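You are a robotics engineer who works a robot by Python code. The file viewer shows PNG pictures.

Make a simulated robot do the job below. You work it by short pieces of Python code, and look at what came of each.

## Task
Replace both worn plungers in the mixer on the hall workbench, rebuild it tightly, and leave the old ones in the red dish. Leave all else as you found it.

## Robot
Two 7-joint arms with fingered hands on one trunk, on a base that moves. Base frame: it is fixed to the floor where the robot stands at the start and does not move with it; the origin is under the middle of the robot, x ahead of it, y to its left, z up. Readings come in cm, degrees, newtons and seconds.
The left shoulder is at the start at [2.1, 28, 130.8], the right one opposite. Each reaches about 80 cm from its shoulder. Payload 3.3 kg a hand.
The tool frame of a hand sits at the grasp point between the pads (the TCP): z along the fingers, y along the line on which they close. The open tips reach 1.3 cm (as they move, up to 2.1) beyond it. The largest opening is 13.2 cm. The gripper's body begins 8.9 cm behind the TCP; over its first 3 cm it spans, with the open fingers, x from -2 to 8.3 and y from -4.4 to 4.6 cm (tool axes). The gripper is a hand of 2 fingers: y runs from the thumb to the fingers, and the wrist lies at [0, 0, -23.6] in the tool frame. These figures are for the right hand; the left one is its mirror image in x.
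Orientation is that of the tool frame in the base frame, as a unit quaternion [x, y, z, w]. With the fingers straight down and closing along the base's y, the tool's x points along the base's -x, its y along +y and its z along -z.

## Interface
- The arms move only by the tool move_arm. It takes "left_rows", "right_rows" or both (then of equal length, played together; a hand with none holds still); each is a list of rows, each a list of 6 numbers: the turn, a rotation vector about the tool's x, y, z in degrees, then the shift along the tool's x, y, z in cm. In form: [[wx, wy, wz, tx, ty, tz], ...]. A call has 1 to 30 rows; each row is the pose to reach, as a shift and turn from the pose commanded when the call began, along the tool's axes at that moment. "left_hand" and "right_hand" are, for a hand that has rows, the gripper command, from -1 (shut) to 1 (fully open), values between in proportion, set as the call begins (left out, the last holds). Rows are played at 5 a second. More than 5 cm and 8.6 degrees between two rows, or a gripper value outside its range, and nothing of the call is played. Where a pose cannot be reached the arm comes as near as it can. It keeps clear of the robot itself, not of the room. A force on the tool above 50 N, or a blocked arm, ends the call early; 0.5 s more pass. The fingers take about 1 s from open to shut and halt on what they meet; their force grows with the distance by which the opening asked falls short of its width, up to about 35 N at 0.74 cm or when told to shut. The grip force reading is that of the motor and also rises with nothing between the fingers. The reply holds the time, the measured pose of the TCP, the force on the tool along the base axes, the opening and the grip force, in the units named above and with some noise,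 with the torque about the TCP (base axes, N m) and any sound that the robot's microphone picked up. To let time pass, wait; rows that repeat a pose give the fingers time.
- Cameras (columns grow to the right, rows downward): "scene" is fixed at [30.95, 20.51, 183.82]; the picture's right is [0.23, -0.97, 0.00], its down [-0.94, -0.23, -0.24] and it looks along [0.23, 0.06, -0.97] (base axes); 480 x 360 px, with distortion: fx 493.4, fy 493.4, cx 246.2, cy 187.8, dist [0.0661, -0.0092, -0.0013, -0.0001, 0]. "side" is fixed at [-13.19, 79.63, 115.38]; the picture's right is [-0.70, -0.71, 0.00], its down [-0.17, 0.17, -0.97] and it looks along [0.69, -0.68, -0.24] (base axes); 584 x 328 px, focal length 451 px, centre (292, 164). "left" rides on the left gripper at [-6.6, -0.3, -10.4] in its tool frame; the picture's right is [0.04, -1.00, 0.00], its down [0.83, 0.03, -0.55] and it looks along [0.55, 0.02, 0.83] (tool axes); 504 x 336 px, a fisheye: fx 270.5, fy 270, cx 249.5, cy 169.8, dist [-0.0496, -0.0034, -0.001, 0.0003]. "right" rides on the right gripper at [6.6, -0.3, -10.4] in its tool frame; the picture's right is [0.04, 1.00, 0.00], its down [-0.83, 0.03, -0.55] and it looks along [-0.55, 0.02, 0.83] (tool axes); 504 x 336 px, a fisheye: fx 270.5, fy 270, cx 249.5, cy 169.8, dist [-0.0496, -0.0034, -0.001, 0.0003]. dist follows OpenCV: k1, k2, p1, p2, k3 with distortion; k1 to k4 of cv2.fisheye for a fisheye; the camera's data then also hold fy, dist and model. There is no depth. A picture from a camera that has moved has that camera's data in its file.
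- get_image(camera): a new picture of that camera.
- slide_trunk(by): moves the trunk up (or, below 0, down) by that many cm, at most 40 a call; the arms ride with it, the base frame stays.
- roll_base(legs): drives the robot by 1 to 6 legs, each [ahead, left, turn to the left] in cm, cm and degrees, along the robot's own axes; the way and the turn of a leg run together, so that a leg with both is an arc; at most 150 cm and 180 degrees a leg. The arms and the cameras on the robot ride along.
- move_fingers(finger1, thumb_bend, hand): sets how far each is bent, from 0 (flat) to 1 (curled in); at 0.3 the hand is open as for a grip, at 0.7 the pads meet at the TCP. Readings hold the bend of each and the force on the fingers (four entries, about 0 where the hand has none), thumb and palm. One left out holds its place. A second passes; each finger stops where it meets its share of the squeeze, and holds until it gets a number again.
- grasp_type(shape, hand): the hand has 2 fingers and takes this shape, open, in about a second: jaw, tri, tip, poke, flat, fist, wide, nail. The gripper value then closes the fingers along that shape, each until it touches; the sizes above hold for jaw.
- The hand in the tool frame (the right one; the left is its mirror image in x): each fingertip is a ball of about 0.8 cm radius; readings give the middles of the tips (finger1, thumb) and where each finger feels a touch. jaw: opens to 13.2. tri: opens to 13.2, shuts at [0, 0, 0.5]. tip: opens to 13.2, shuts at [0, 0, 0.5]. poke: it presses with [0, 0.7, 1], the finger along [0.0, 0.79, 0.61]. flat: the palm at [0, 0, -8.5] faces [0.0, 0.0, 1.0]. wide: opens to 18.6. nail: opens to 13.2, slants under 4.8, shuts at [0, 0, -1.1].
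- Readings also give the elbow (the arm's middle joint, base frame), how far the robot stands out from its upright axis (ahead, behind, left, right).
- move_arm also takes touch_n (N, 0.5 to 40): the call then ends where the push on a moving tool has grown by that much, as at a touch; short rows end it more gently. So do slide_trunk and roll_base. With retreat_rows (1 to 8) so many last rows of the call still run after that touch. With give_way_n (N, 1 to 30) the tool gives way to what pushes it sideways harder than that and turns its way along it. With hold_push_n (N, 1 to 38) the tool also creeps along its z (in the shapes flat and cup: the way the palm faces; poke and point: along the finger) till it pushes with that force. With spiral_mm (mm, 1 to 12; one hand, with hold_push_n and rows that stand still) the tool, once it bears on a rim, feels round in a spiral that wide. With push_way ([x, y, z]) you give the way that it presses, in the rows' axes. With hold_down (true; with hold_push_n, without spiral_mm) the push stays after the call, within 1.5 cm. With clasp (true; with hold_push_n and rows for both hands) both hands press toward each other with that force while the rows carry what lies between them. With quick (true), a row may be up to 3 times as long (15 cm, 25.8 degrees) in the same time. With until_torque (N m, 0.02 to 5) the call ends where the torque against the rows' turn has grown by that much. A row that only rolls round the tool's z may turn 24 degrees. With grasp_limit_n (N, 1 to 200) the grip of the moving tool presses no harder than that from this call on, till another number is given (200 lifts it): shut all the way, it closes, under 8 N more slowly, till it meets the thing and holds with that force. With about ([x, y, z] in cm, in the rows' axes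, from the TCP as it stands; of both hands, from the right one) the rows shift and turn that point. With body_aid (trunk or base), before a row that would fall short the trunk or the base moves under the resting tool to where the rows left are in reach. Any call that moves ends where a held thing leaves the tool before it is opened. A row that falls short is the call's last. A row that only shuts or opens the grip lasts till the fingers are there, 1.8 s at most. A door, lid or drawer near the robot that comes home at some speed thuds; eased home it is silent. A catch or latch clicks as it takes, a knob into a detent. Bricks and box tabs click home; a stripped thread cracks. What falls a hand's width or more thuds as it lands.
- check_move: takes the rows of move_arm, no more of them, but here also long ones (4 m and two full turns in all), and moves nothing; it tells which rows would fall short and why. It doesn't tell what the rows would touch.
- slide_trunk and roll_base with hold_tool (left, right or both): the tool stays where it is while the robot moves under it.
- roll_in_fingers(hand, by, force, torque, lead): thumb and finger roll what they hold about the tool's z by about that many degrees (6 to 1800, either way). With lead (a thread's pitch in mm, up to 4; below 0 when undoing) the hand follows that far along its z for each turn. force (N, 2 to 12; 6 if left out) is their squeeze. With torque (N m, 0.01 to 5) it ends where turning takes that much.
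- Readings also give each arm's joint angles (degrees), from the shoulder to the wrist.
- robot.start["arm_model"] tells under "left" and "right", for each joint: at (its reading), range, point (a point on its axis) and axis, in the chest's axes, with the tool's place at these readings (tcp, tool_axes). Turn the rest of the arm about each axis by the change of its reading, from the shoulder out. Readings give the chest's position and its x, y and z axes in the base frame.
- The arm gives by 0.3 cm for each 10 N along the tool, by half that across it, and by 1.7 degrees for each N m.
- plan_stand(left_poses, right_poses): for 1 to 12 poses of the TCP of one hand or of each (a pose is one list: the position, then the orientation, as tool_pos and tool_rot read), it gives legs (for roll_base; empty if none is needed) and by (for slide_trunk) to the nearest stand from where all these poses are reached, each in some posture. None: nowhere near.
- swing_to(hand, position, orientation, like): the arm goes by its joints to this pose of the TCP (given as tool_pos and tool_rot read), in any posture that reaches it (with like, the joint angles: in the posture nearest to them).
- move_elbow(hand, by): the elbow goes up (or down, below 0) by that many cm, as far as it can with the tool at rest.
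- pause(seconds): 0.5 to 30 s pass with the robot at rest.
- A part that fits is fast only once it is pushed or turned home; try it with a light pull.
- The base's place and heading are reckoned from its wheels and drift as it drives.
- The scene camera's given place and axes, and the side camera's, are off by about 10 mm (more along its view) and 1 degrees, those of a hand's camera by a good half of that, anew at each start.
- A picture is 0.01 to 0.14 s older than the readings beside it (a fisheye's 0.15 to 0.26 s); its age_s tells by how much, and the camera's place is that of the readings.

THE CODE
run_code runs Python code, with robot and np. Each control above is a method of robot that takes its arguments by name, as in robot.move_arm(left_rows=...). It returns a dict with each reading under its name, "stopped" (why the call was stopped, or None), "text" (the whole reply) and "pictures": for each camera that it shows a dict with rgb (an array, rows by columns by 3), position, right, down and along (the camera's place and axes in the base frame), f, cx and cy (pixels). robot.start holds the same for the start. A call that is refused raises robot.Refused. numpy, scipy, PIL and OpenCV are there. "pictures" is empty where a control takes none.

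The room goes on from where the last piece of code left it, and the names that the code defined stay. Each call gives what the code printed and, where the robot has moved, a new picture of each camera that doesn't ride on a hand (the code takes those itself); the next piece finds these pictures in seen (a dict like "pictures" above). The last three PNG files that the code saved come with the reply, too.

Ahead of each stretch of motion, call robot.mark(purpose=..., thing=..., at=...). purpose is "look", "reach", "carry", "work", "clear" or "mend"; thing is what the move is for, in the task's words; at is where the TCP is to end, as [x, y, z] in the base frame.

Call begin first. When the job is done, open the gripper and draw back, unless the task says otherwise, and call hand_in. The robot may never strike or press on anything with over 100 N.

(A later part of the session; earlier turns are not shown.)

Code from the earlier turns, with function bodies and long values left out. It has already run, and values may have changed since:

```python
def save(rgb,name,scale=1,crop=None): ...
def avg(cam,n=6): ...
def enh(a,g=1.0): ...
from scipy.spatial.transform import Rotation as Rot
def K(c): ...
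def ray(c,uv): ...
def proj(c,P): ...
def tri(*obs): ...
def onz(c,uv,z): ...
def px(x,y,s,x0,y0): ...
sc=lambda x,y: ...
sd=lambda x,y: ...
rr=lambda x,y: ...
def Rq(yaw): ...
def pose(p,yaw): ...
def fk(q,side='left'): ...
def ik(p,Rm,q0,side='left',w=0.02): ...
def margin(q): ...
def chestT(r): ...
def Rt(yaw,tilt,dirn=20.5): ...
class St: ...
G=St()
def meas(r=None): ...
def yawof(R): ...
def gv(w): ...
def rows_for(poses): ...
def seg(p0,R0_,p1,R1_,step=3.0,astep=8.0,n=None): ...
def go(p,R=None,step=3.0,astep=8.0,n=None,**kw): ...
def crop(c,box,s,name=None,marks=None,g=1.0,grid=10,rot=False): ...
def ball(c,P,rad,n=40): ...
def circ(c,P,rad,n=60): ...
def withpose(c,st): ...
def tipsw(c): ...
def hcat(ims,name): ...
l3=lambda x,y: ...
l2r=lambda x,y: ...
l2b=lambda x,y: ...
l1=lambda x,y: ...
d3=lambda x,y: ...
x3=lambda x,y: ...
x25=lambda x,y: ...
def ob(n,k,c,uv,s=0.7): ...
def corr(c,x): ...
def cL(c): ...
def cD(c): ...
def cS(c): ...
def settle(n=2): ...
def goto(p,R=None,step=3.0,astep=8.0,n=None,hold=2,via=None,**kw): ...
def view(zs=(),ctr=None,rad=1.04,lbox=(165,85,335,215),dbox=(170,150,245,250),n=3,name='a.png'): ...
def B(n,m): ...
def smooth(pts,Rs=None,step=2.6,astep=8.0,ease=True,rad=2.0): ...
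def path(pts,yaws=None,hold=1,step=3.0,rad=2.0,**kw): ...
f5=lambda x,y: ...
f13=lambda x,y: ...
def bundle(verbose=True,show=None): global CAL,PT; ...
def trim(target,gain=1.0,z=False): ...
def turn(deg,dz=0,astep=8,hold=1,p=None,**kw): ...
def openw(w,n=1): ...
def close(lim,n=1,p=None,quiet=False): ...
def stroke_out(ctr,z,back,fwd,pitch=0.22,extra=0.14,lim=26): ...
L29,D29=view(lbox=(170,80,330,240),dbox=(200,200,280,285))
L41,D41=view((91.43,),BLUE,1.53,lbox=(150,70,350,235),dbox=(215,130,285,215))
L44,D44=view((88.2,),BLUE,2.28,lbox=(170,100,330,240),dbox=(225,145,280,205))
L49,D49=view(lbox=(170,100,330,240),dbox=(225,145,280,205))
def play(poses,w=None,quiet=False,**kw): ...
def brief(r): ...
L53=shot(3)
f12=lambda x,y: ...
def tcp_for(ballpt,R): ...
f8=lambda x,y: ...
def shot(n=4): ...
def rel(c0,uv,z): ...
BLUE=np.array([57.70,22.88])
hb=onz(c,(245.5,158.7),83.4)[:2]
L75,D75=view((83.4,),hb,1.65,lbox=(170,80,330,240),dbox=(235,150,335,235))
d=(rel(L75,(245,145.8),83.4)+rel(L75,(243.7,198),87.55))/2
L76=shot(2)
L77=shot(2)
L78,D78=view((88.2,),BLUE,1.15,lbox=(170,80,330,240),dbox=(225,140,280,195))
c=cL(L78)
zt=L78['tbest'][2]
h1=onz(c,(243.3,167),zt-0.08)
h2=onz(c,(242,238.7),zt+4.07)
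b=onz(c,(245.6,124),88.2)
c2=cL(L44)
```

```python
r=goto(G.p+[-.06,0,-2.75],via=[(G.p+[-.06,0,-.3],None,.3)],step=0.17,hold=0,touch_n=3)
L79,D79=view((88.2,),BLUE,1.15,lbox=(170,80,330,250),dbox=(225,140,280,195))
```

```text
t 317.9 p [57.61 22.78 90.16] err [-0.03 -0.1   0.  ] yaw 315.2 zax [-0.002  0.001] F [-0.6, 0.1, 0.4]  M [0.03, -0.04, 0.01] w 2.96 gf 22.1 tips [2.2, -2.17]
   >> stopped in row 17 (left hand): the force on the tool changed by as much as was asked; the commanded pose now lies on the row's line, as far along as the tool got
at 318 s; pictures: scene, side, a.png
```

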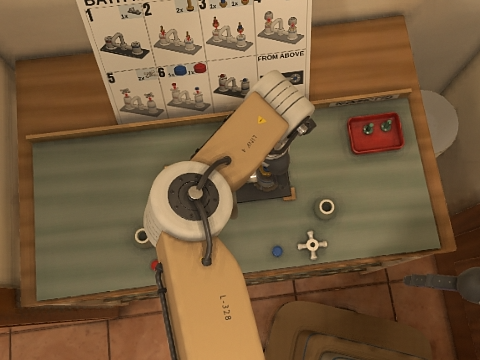

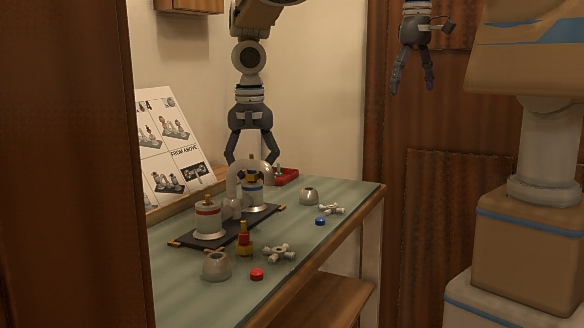

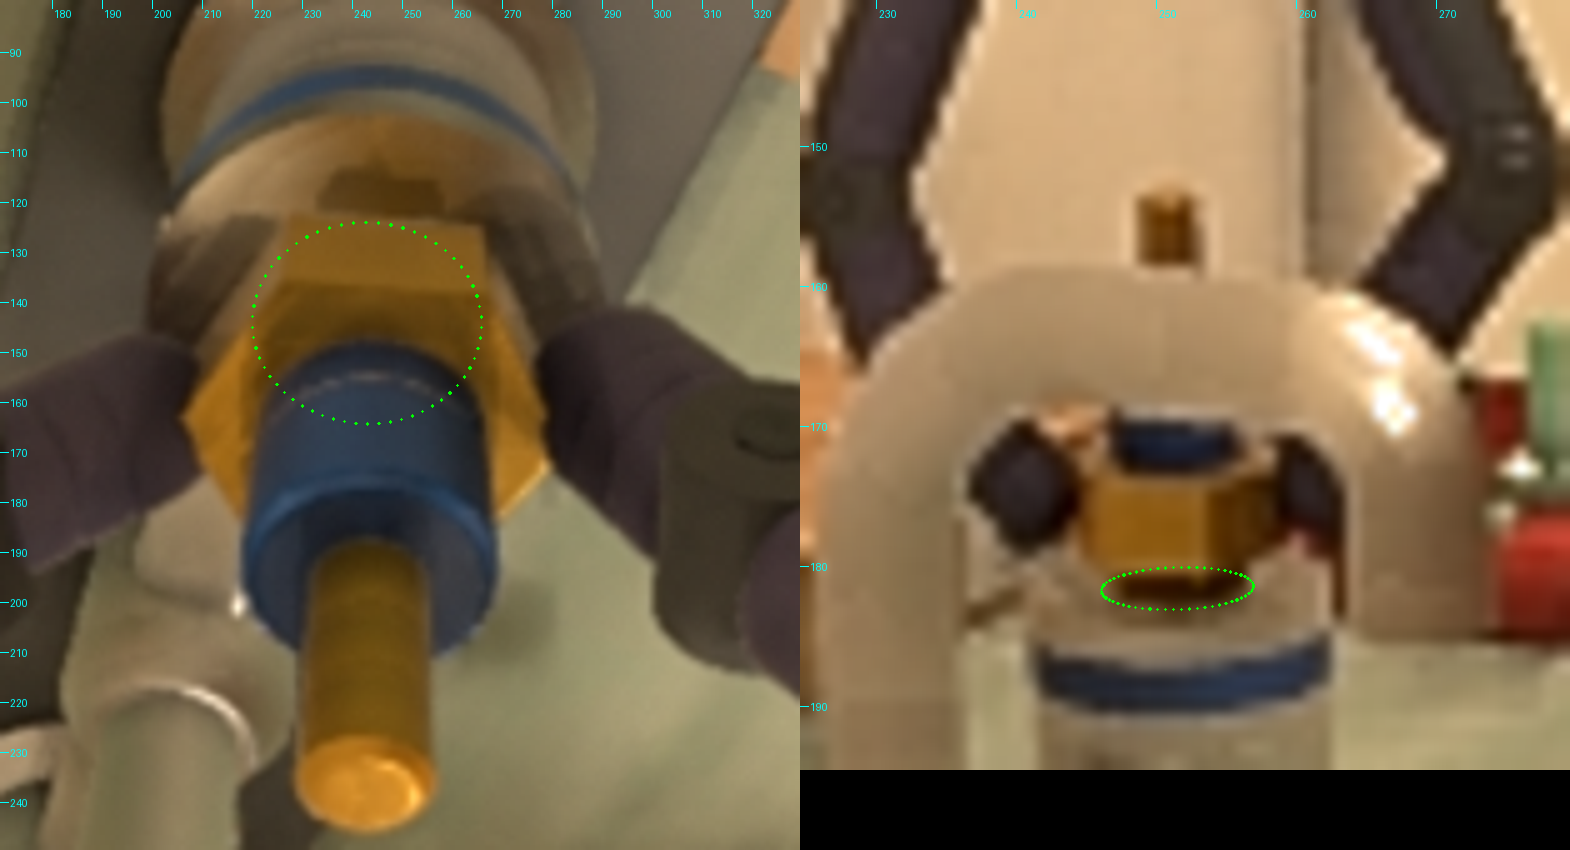

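```python
def turn(deg,dz=0,astep=8,hold=1,p=None,**kw):
    n=int(np.ceil(abs(deg)/astep-1e-6));p1=(G.p if p is None else np.array(p))+np.array([0,0,dz])
    dp=G.R.inv().apply(p1-G.p)
    Rend=G.R*Rot.from_euler('z',-deg,degrees=True)
    rows=[[0,0,-deg*min(i,n)/n,*map(float,dp*min(i,n)/n)] for i in range(1,n+1+hold)]
    a=dict(left_rows=rows);w=kw.pop('w',None);quiet=kw.pop('quiet',False);a.update(kw)
    if w is not None:a['left_hand']=gv(w)
    r=robot.move_arm(**a);G.r=r;pm,Rm=meas(r)
    if r['stopped']: G.p,G.R=pm,Rm
    elif 'hold_push_n' in kw: G.p,G.R=np.array([*p1[:2],pm[2]]),Rend
    else: G.p,G.R=p1,Rend
    if not quiet: brief(r)
    return r
robot.mark(purpose='work',thing='blue valve head',at=[*BLUE,89.7])
r=turn(-350,astep=14,hold=1,hold_push_n=4,until_torque=0.25)
L80,D80=view(lbox=(170,80,330,250),dbox=(225,140,280,195))
```

```text
t 323.4 p [57.55 22.87 89.86] err [-0.09 -0.01  0.  ] yaw 325.0 zax [ 0.001 -0.004] F [0.0, -2.2, 3.0]  M [0.0, -0.05, 0.05] w 2.96 gf 22.4 tips [2.2, -2.17]
at 323 s; pictures: scene, side, a.png
```

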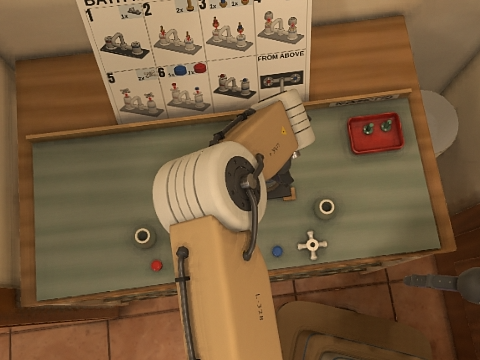

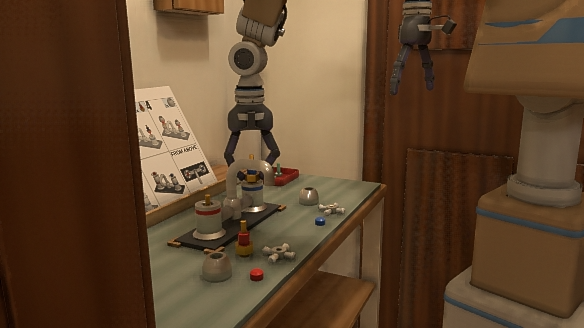

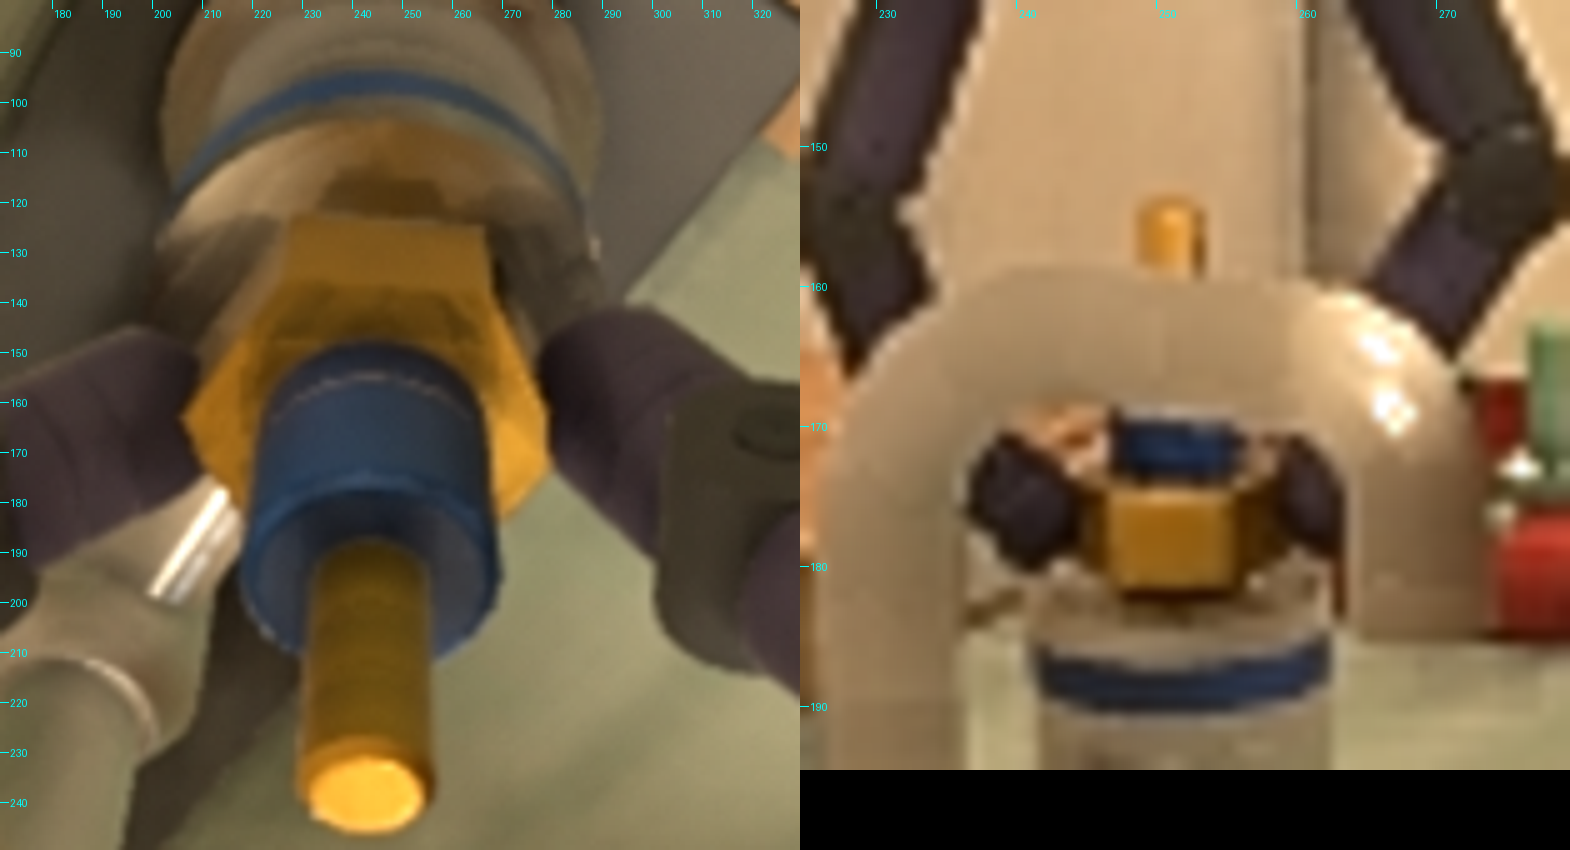

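```python
def stroke_in(ctr,z,back,fwd,lim=26,torque=0.25,astep=15,pitch=0.18):
    openw(4.3)
    turn(back,astep=23,p=[*ctr,z],hold=0,quiet=True)
    close(lim,n=6,quiet=True)
    return turn(-fwd,dz=-pitch*fwd/360-0.03,astep=astep,until_torque=torque,hold=1)
r=stroke_in([57.66,22.88],90.0,355,355)
L81,D81=view(lbox=(170,80,330,250),dbox=(225,140,280,195))
print(r['left_joint angles'])
```

```text
t 336.5 p [57.51 22.92 89.71] err [-0.15  0.04 -0.08] yaw 325.2 zax [-0.001  0.004] F [2.8, 2.3, 0.3]  M [0.08, -0.03, -0.02] w 2.94 gf 26.2 tips [2.08, -2.13]
[97.0, 29.7, -135.0, 72.7, -51.2, 16.7, -168.3]
at 336 s; pictures: scene, side, a.png
```

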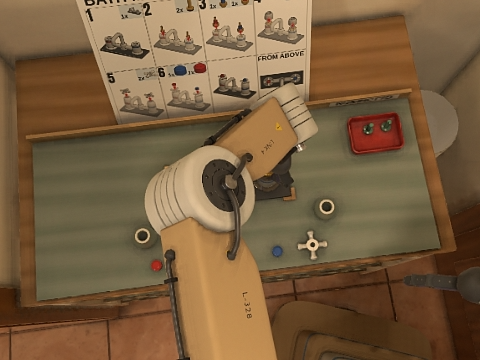

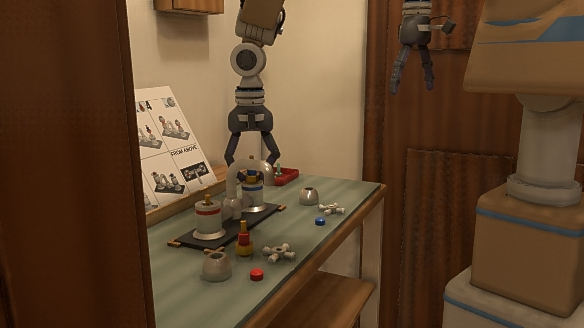

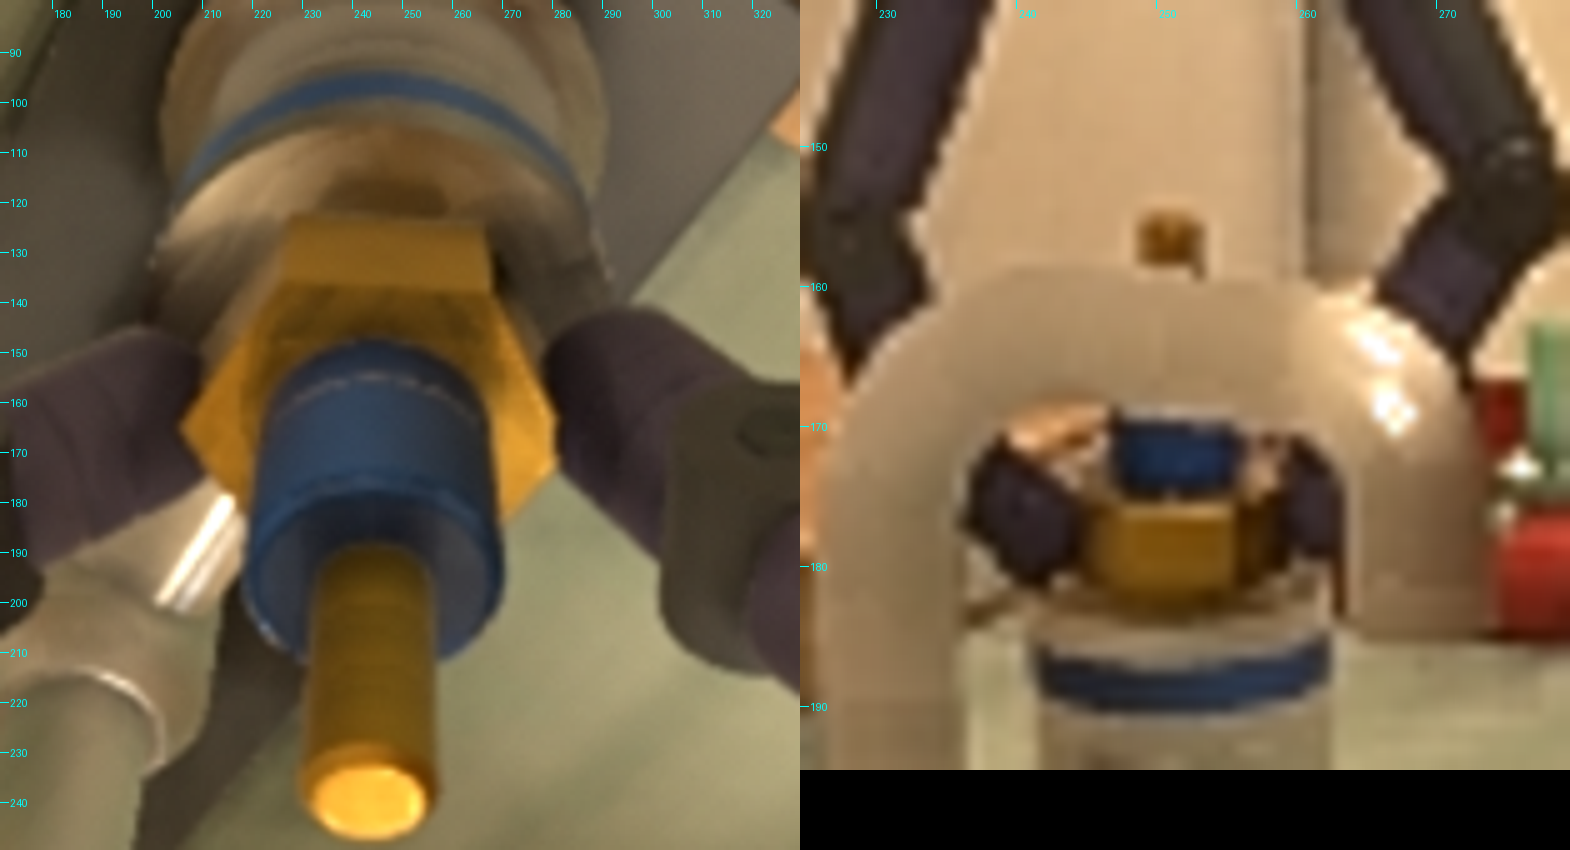

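```python
r=stroke_in([57.68,22.88],89.95,355,355,lim=32,astep=12.5,torque=0.2)
L82,D82=view(lbox=(170,80,330,250),dbox=(225,140,280,195))
print(r['left_joint angles'],r.get('left_touch'))
```

```text
t 349.7 p [57.81 22.8  89.66] err [ 0.13 -0.08 -0.08] yaw 325.1 zax [ 0.002 -0.001] F [0.4, -1.1, 0.7]  M [0.04, -0.01, 0.21] w 3.01 gf 32.0 tips [2.18, -2.16]
[96.7, 30.6, -132.9, 72.5, -52.7, 16.1, -169.6] [[-0.12, 1.67, 0.35], [0.15, -1.7, 0.41]]
at 350 s; pictures: scene, side, a.png
```

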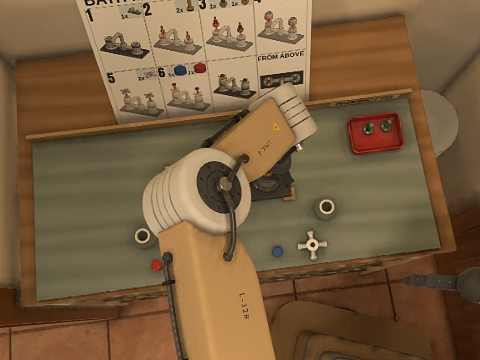

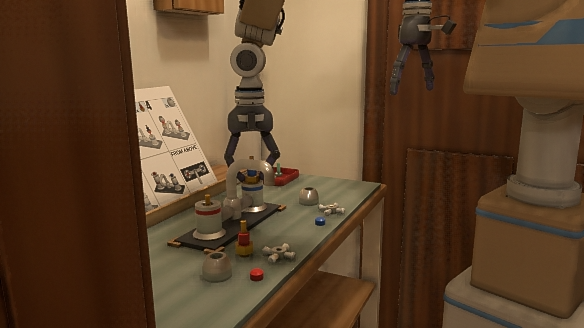

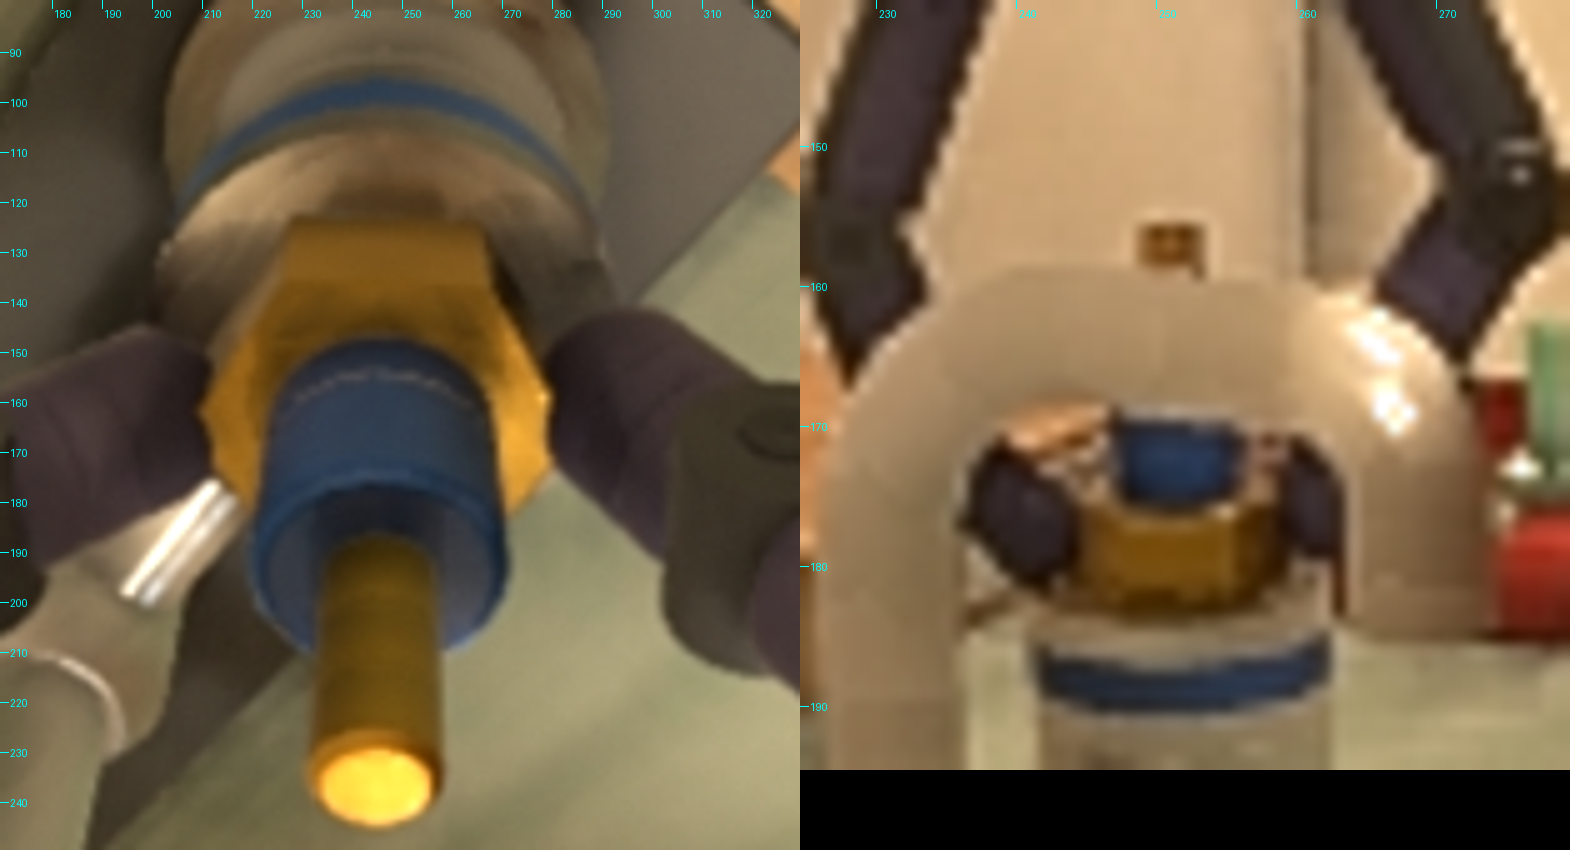

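```python
openw(4.3)
turn(120,astep=23,p=[57.68,22.88,89.78],hold=0,quiet=True)
r=close(200,n=6)
L83=shot(2)
r=turn(-48,dz=-0.02,astep=2.5,until_torque=0.42,hold=1)
L84,D84=view(lbox=(170,80,330,250),dbox=(225,140,280,195))
crop(L83,(170,80,330,250),5,'b.png',g=1.2)
```

```text
t 354.5 p [57.62 22.81 89.52] err [-0.06 -0.07 -0.26] yaw 85.4 zax [-0.014  0.001] F [3.1, 0.6, 0.1] [1.81, 0.21, 0.08] M [0.02, 0.32, 0.26] w 2.93 gf 34.8 tips [2.31, -2.25]
t 357.4 p [57.72 22.78 89.65] err [0. 0. 0.] yaw 61.1 zax [-0.017  0.001] F [2.9, 0.4, 0.0]  M [0.08, 0.24, 0.29] w 2.85 gf 35.2 tips [2.27, -2.04]
   >> stopped in row 12 (left hand): the torque grew by the amount asked; the commanded pose is now the measured one
at 357 s; pictures: scene, side, a.png, b.png
```

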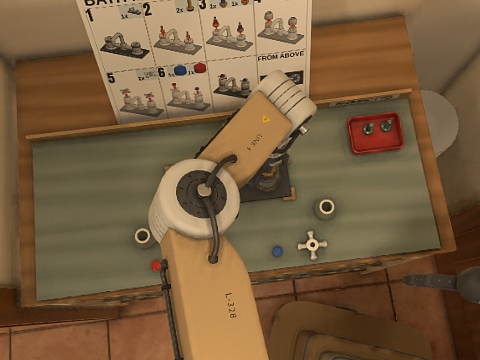

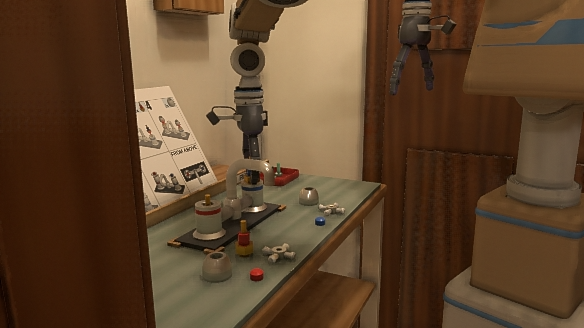

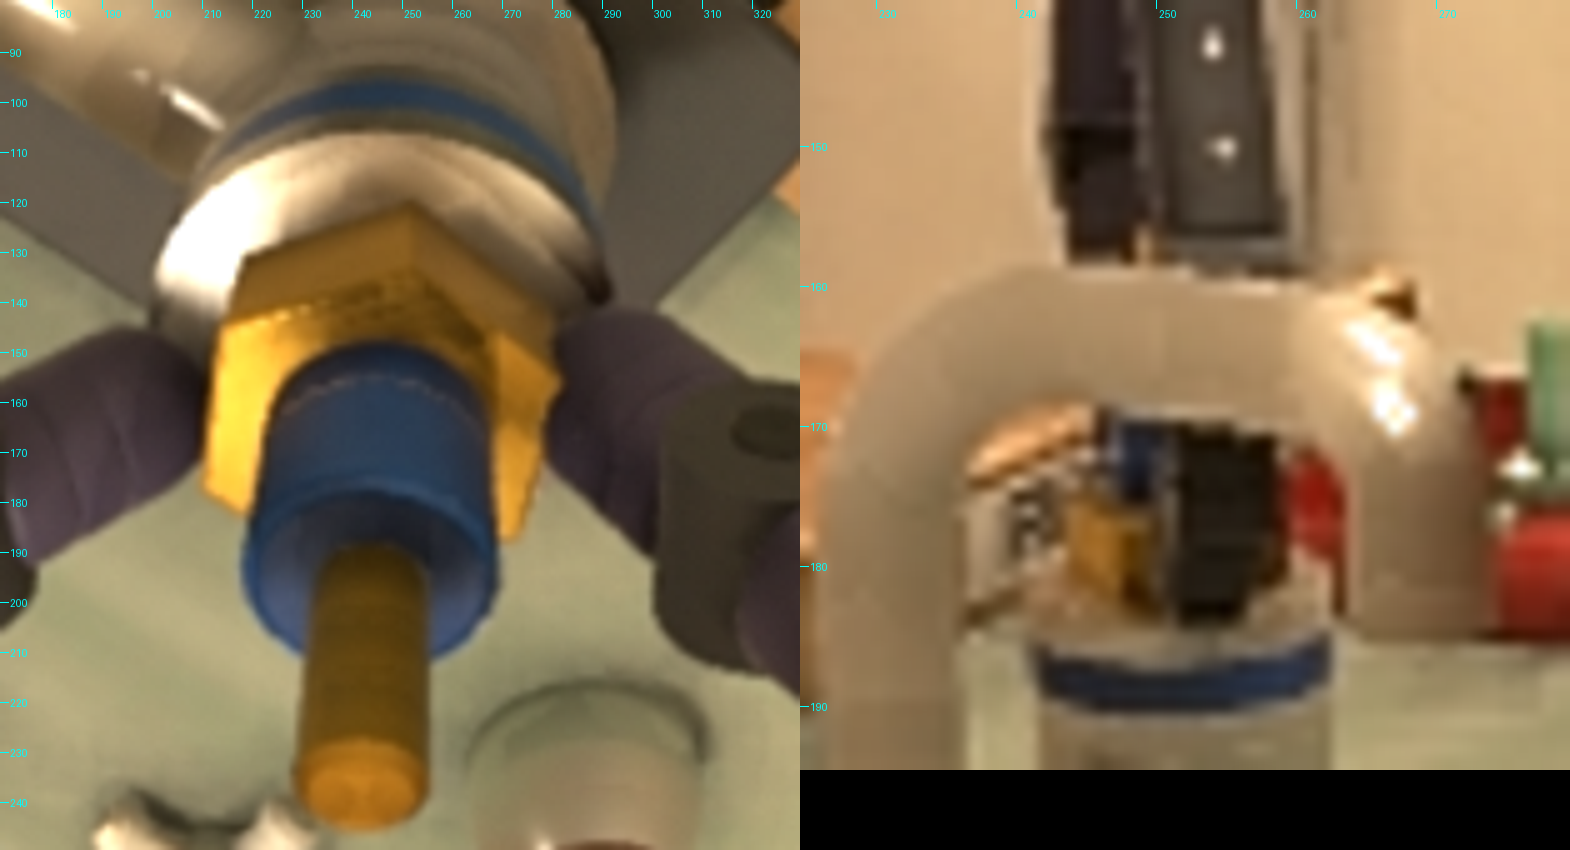

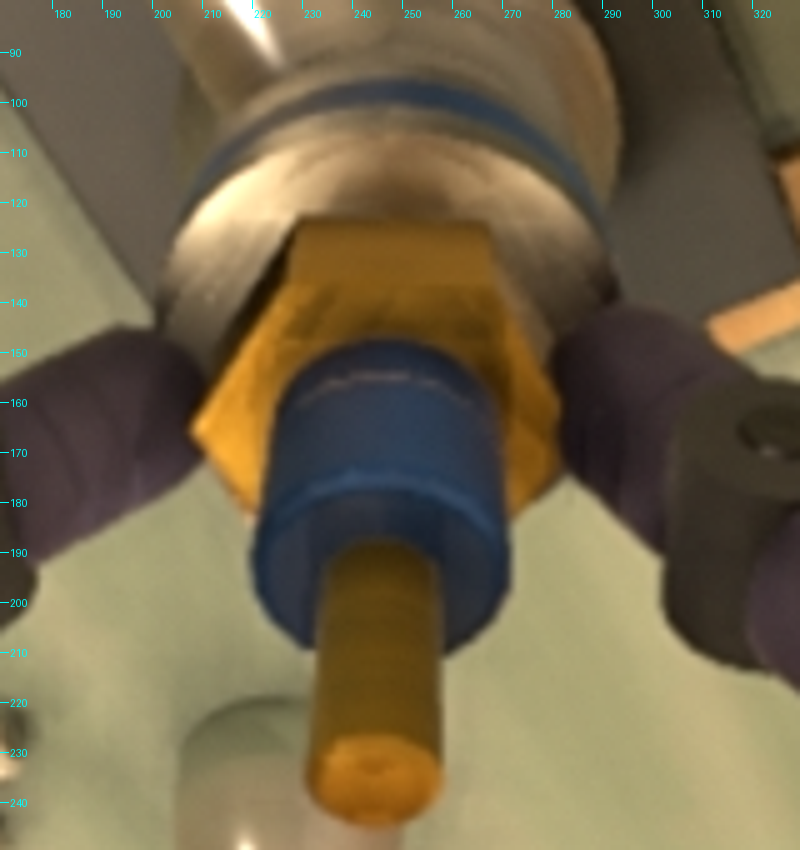

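```python
print('\n'.join(l for l in r['text'].split('\n') if l.startswith('left')))
D82b=D82
hcat([crop(D44,(240,150,264,190),22,g=1.4,grid=5),crop(D81,(240,150,264,190),22,g=1.4,grid=5),crop(D82,(240,150,264,190),22,g=1.4,grid=5)],'a.png')
for nm,Dd in (('orig',D44),('orig2',D41),('1020out',D49),('start',D79),('350',D80),('705',D81),('1060',D82)):
    a=Dd['rgb'][150:160,250:253].mean(1);print(nm,(a[:,2]).round(0))
```

```text
left_tool_pos: [57.72, 22.78, 89.65]
left_tool_rot: [-0.508, 0.861, 0.005, -0.007]
left_contact_force: [2.9, 0.4, 0.0]
left_moment: [0.08, 0.24, 0.29]
left_gripper_width: 2.85
left_grip_force: 35.2
left_shape: jaw
left_bend: [0.61, 0.61]
left_finger forces: [31.9, 0.0, 0.0, 0.0, 33.2, 0.0]
left_fingertips: [[-0.04, 2.27, 0.64], [0.0, -2.04, 0.4]]
left_touch: [[-0.45, 2.2, 1.34], [-0.02, -1.63, 0.35]]
left_joint angles: [86.7, 33.2, -109.8, 64.8, -69.5, 6.5, -85.8]
left_elbow: [39.66, 29.26, 127.52]
left joints allow a turn about the tool's z of: [100.0, -270.0]
orig [89. 89. 89. 88. 88. 85. 51. 15. 15. 75.]
orig2 [92. 92. 91. 91. 92. 89. 44. 16. 17. 73.]
1020out [92. 92. 95. 84. 15. 15. 15. 15. 19. 79.]
start [91. 91. 92. 73. 32.  2.  7.  8. 12. 82.]
350 [85. 84. 84. 80. 50. 53. 38. 40. 51. 71.]
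705 [88. 88. 88. 88. 89. 49. 16.  8. 15. 82.]
1060 [90. 89. 89. 88. 90. 93. 15. 21. 19. 67.]
at 357 s; pictures: a.png
```

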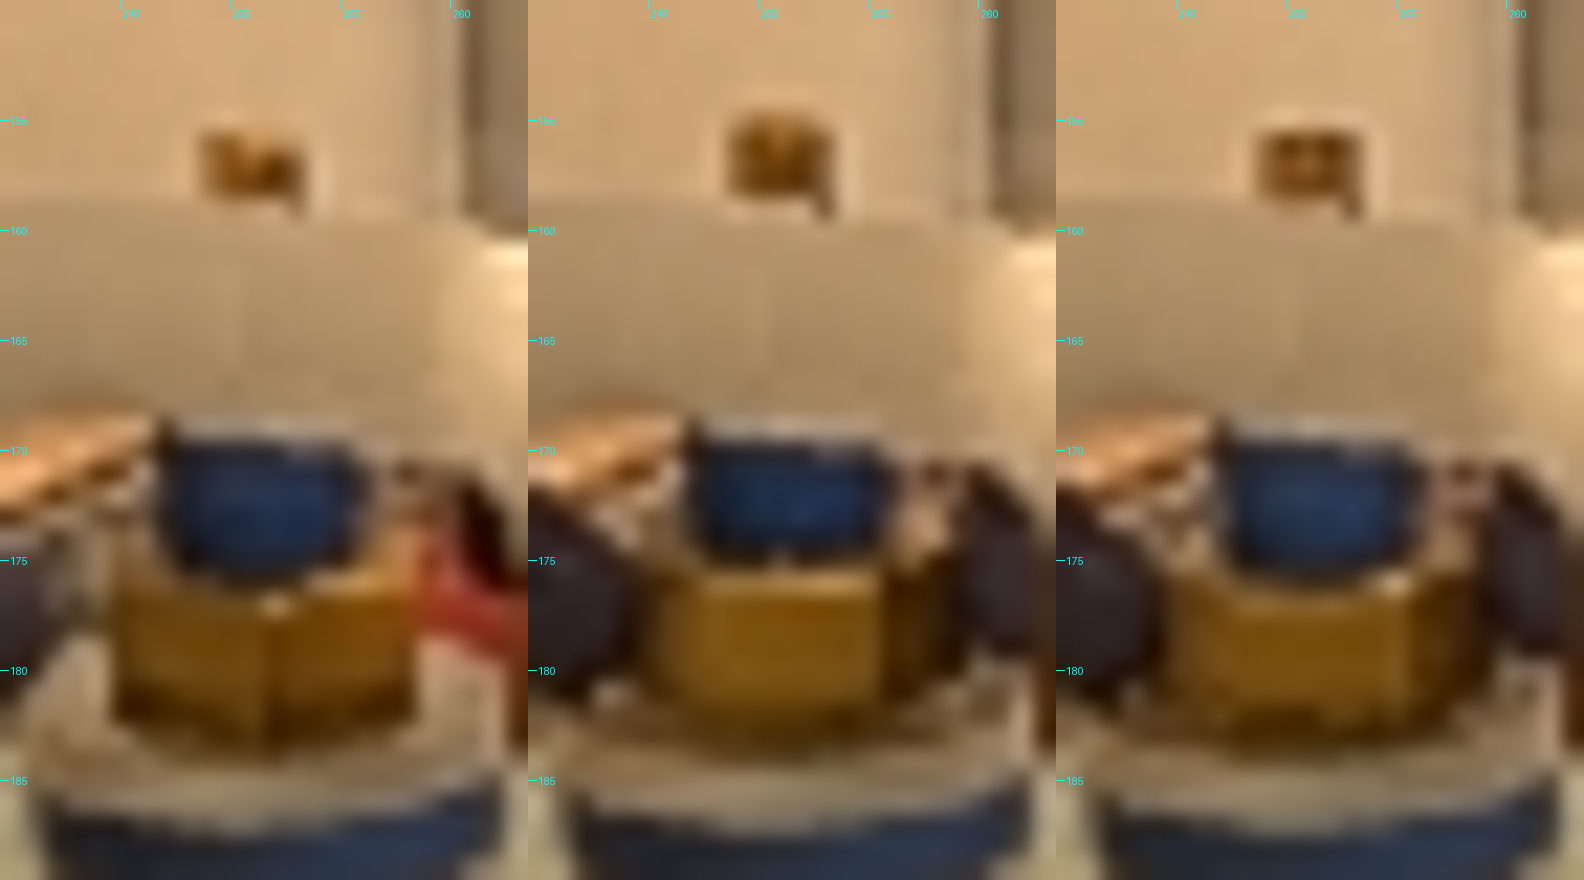

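```python
openw(4.3)
G.p=np.array([57.70,22.83,89.62])
Rn=Rq(141.5)
r=play(seg(G.p,G.R,[57.69,22.87,89.9],Rn,astep=8.3),quiet=True)
r=close(200,n=6);print(r.get('left_touch'))
L85=shot(2)
r=turn(-40,dz=0,astep=2.5,until_torque=0.45,hold=1);print(r.get('left_touch'))
L86,D86=view(lbox=(170,80,330,250),dbox=(225,140,280,195))
crop(L85,(170,80,330,250),5,'b.png',g=1.2)
```

```text
t 363.0 p [57.53 23.04 89.82] err [-0.16  0.17 -0.08] yaw 140.7 zax [ 0.008 -0.001] F [-0.8, 3.7, 0.1] [-0.44, 1.42, -0.17] M [-0.02, 0.05, -0.08] w 3.12 gf 34.8 tips [2.11, -2.14]
[[-0.01, 1.68, 0.3], [0.07, -1.58, 0.28]]
t 368.9 p [57.76 22.85 89.77] err [0. 0. 0.] yaw 107.7 zax [ 0.005 -0.006] F [-0.1, 0.4, 1.1]  M [-0.03, -0.02, 0.36] w 3.11 gf 35.3 tips [2.11, -2.14]
   >> stopped in row 15 (left hand): the torque grew by the amount asked; the commanded pose is now the measured one
[[0.08, 1.72, 0.46], [0.05, -1.66, 0.3]]
at 369 s; pictures: scene, side, a.png, b.png
```

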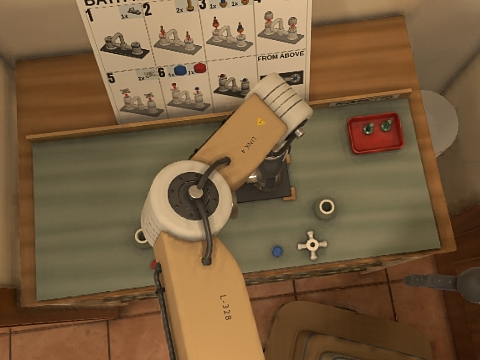

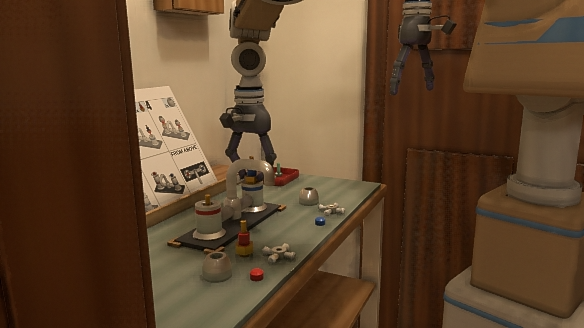

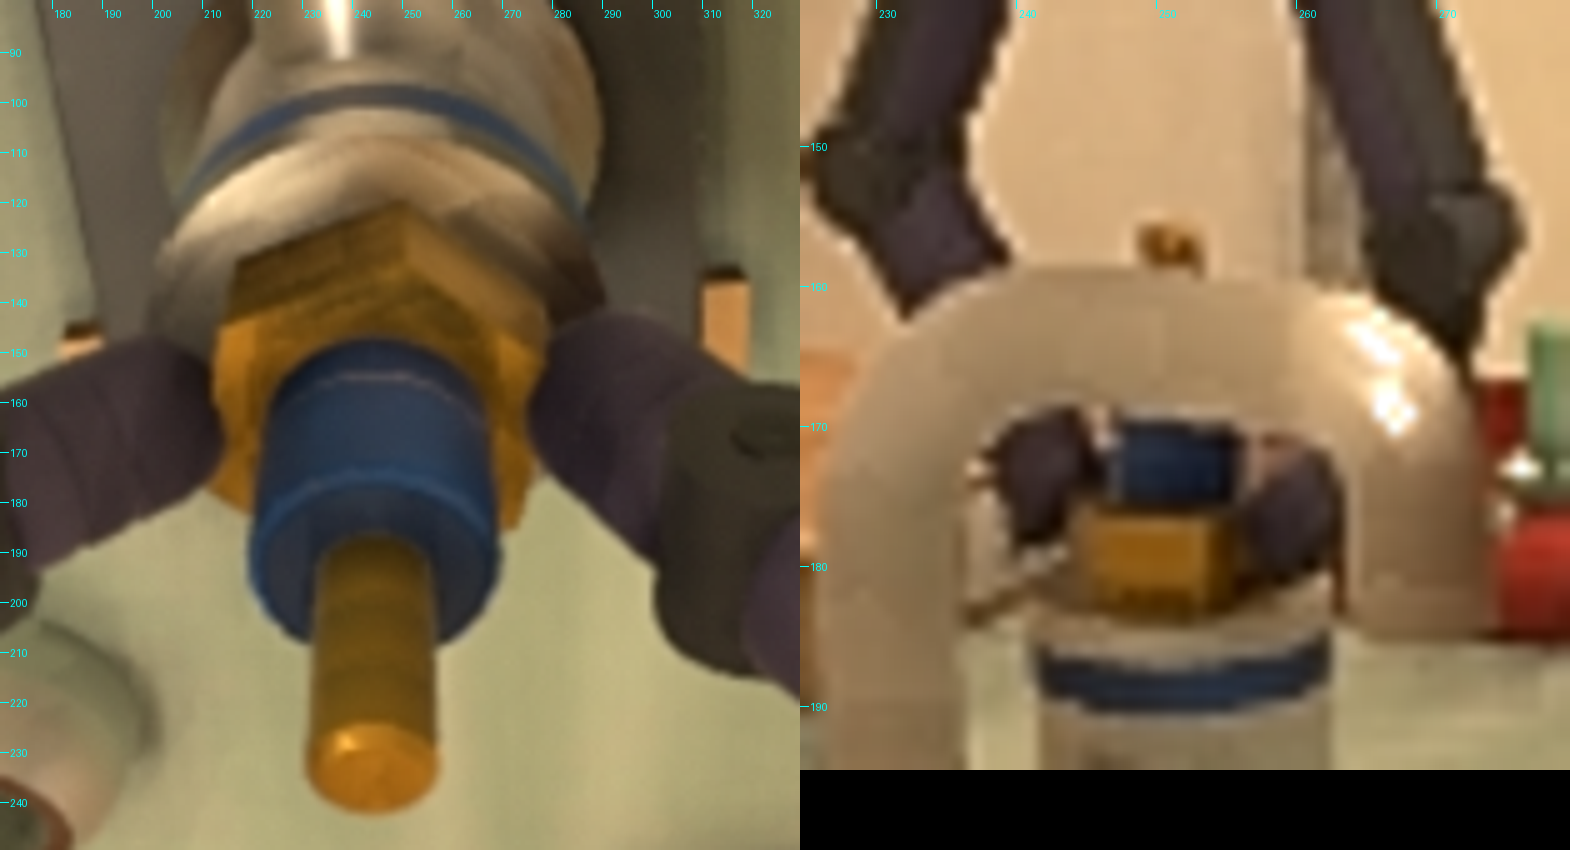

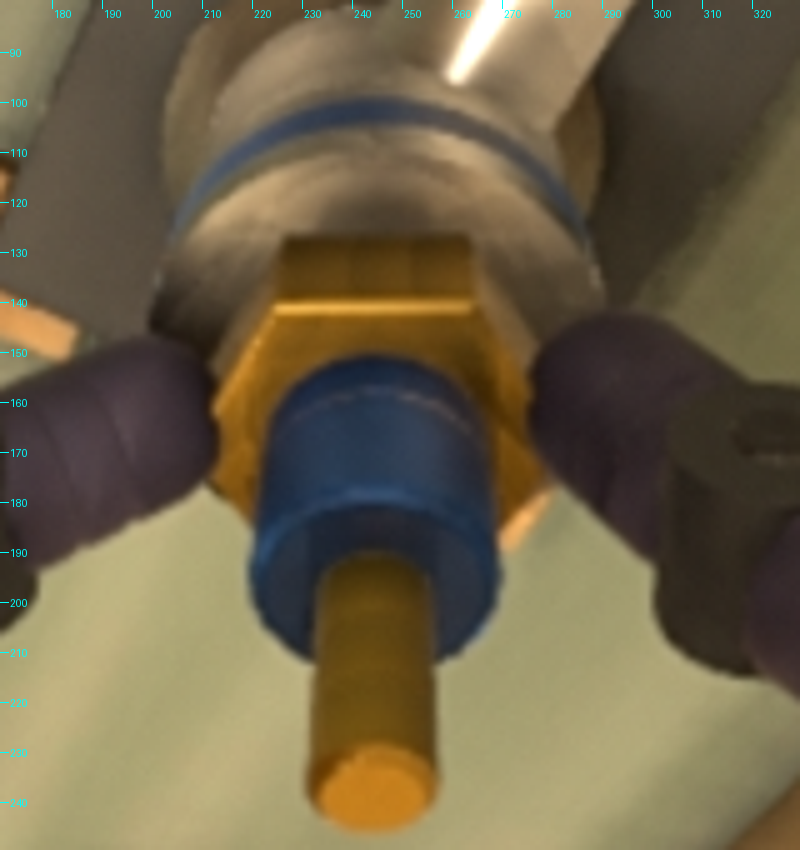

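```python
r=turn(-20,dz=0,astep=2,until_torque=0.17,hold=1);print(r.get('left_touch'))
L87,D87=view(lbox=(170,80,330,250),dbox=(225,140,280,195))
def hexang(c0,uvs,z,ctr):
    V=np.array([onz(cL(c0),uv,z)[:2] for uv in uvs]);e=V[1]-V[0]
    return (np.degrees(np.arctan2(e[1],e[0])))%60
f5b=lambda x,y:px(x,y,5,170,80)
print(hexang(L85,[f5b(275,309),f5b(474,305)],89.6,BLUE),hexang(L86,[f5b(218,324),f5b(403,268)],89.6,BLUE),hexang(L83,[f5b(288,285),f5b(494,290)],89.6,BLUE))
```

```text
t 369.9 p [57.75 22.88 89.77] err [0. 0. 0.] yaw 105.9 zax [ 0.007 -0.01 ] F [-0.6, 0.0, 0.0]  M [-0.05, 0.01, 0.36] w 3.11 gf 35.7 tips [2.11, -2.14]
   >> stopped in row 3 (left hand): the torque grew by the amount asked; the commanded pose is now the measured one
[[-0.05, 1.67, 0.42], [0.05, -1.6, 0.36]]
49.03492751613083 33.02386755579668 51.30449712257519
at 370 s; pictures: scene, side, a.png
```

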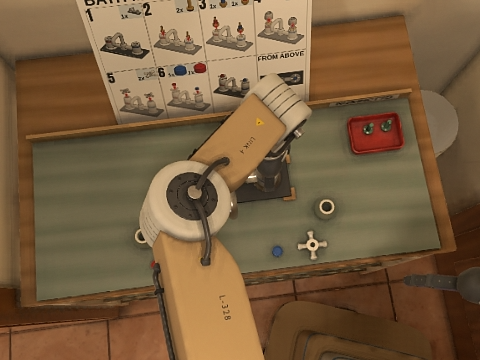

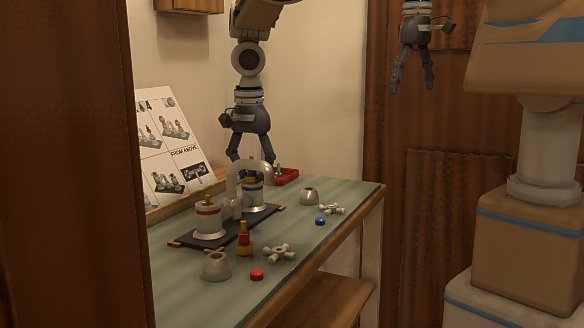

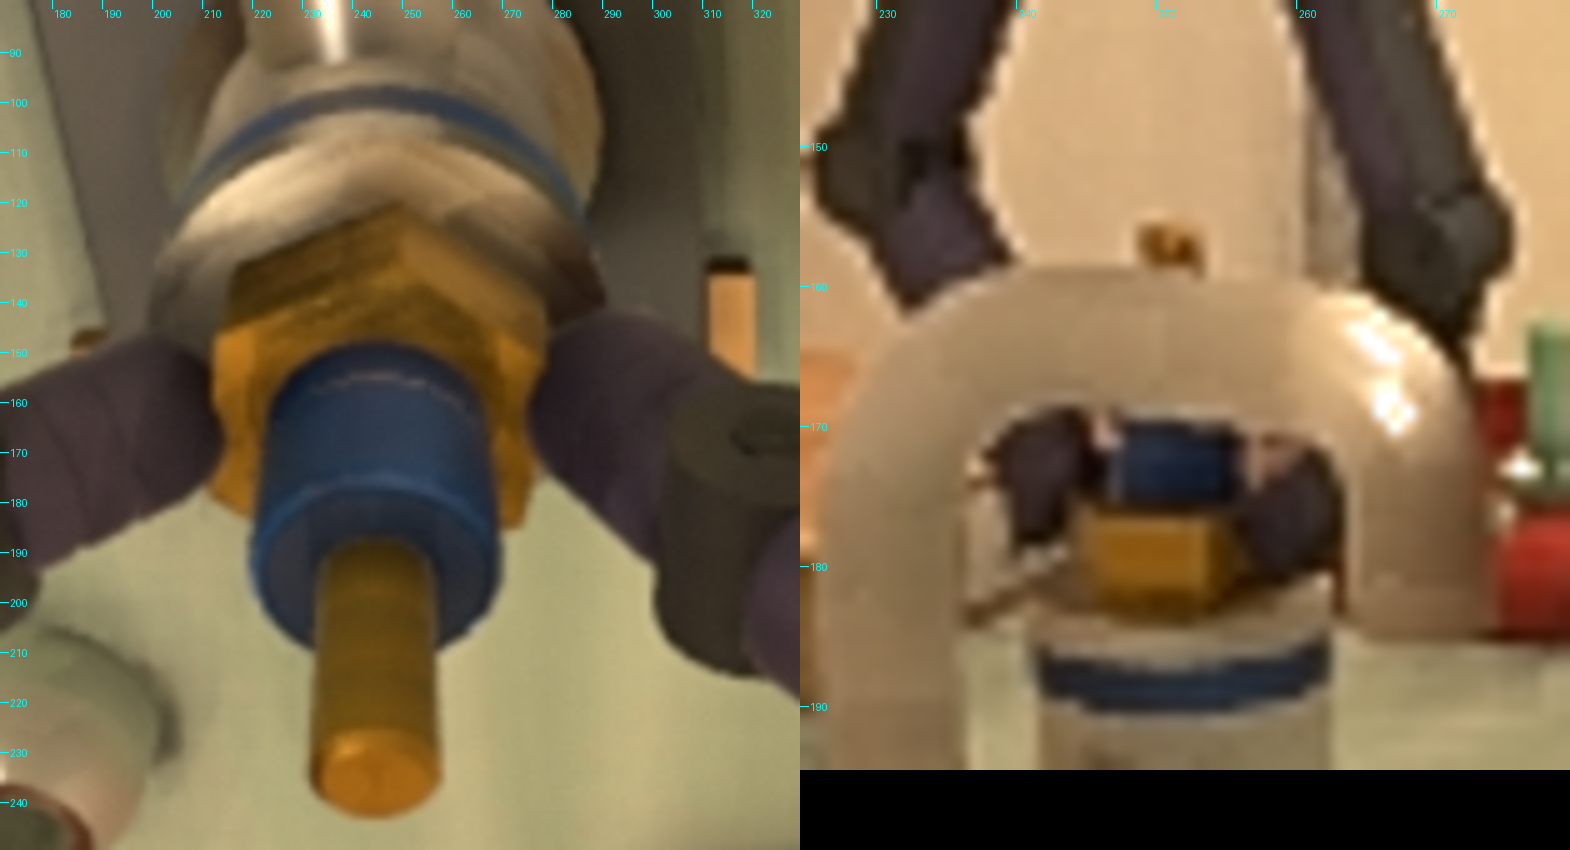

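```python
c=cL(L29);hr=onz(c,(246.5,165),83.4)[:2];print('red head',hr,onz(c,(246.5,233.5),87.55))
robot.mark(purpose='clear',thing='blue valve head',at=[*BLUE,97])
openw(4.5)
G.p=np.array([57.72,22.87,89.82])
robot.mark(purpose='reach',thing='red valve head',at=[*hr,83.5])
r=path([[*BLUE,97.8],[*(BLUE*.35+hr*.65),98],[*hr,95],[*hr,90.5]],[Rq(125),Rq(190),Rq(228),Rq(239)],hold=0,step=2.8,quiet=True)
r=goto([*hr,85.5],step=1.1,hold=3)
L88,D88=view((83.4,),hr,1.65,lbox=(170,80,330,240),dbox=(190,160,290,270))
```

```text
red head [42.4  37.12] [42.34 37.08 87.55]
t 376.9 p [42.6  37.47 85.71] err [0.2  0.35 0.21] yaw 237.6 zax [-0.004  0.003] F [0.0, 0.1, 0.5] [0.37, 0.27, -0.2] M [-0.04, 0.02, -0.01] w 4.38 gf 0.1 tips [2.97, -3.07]
at 377 s; pictures: scene, side, a.png
```

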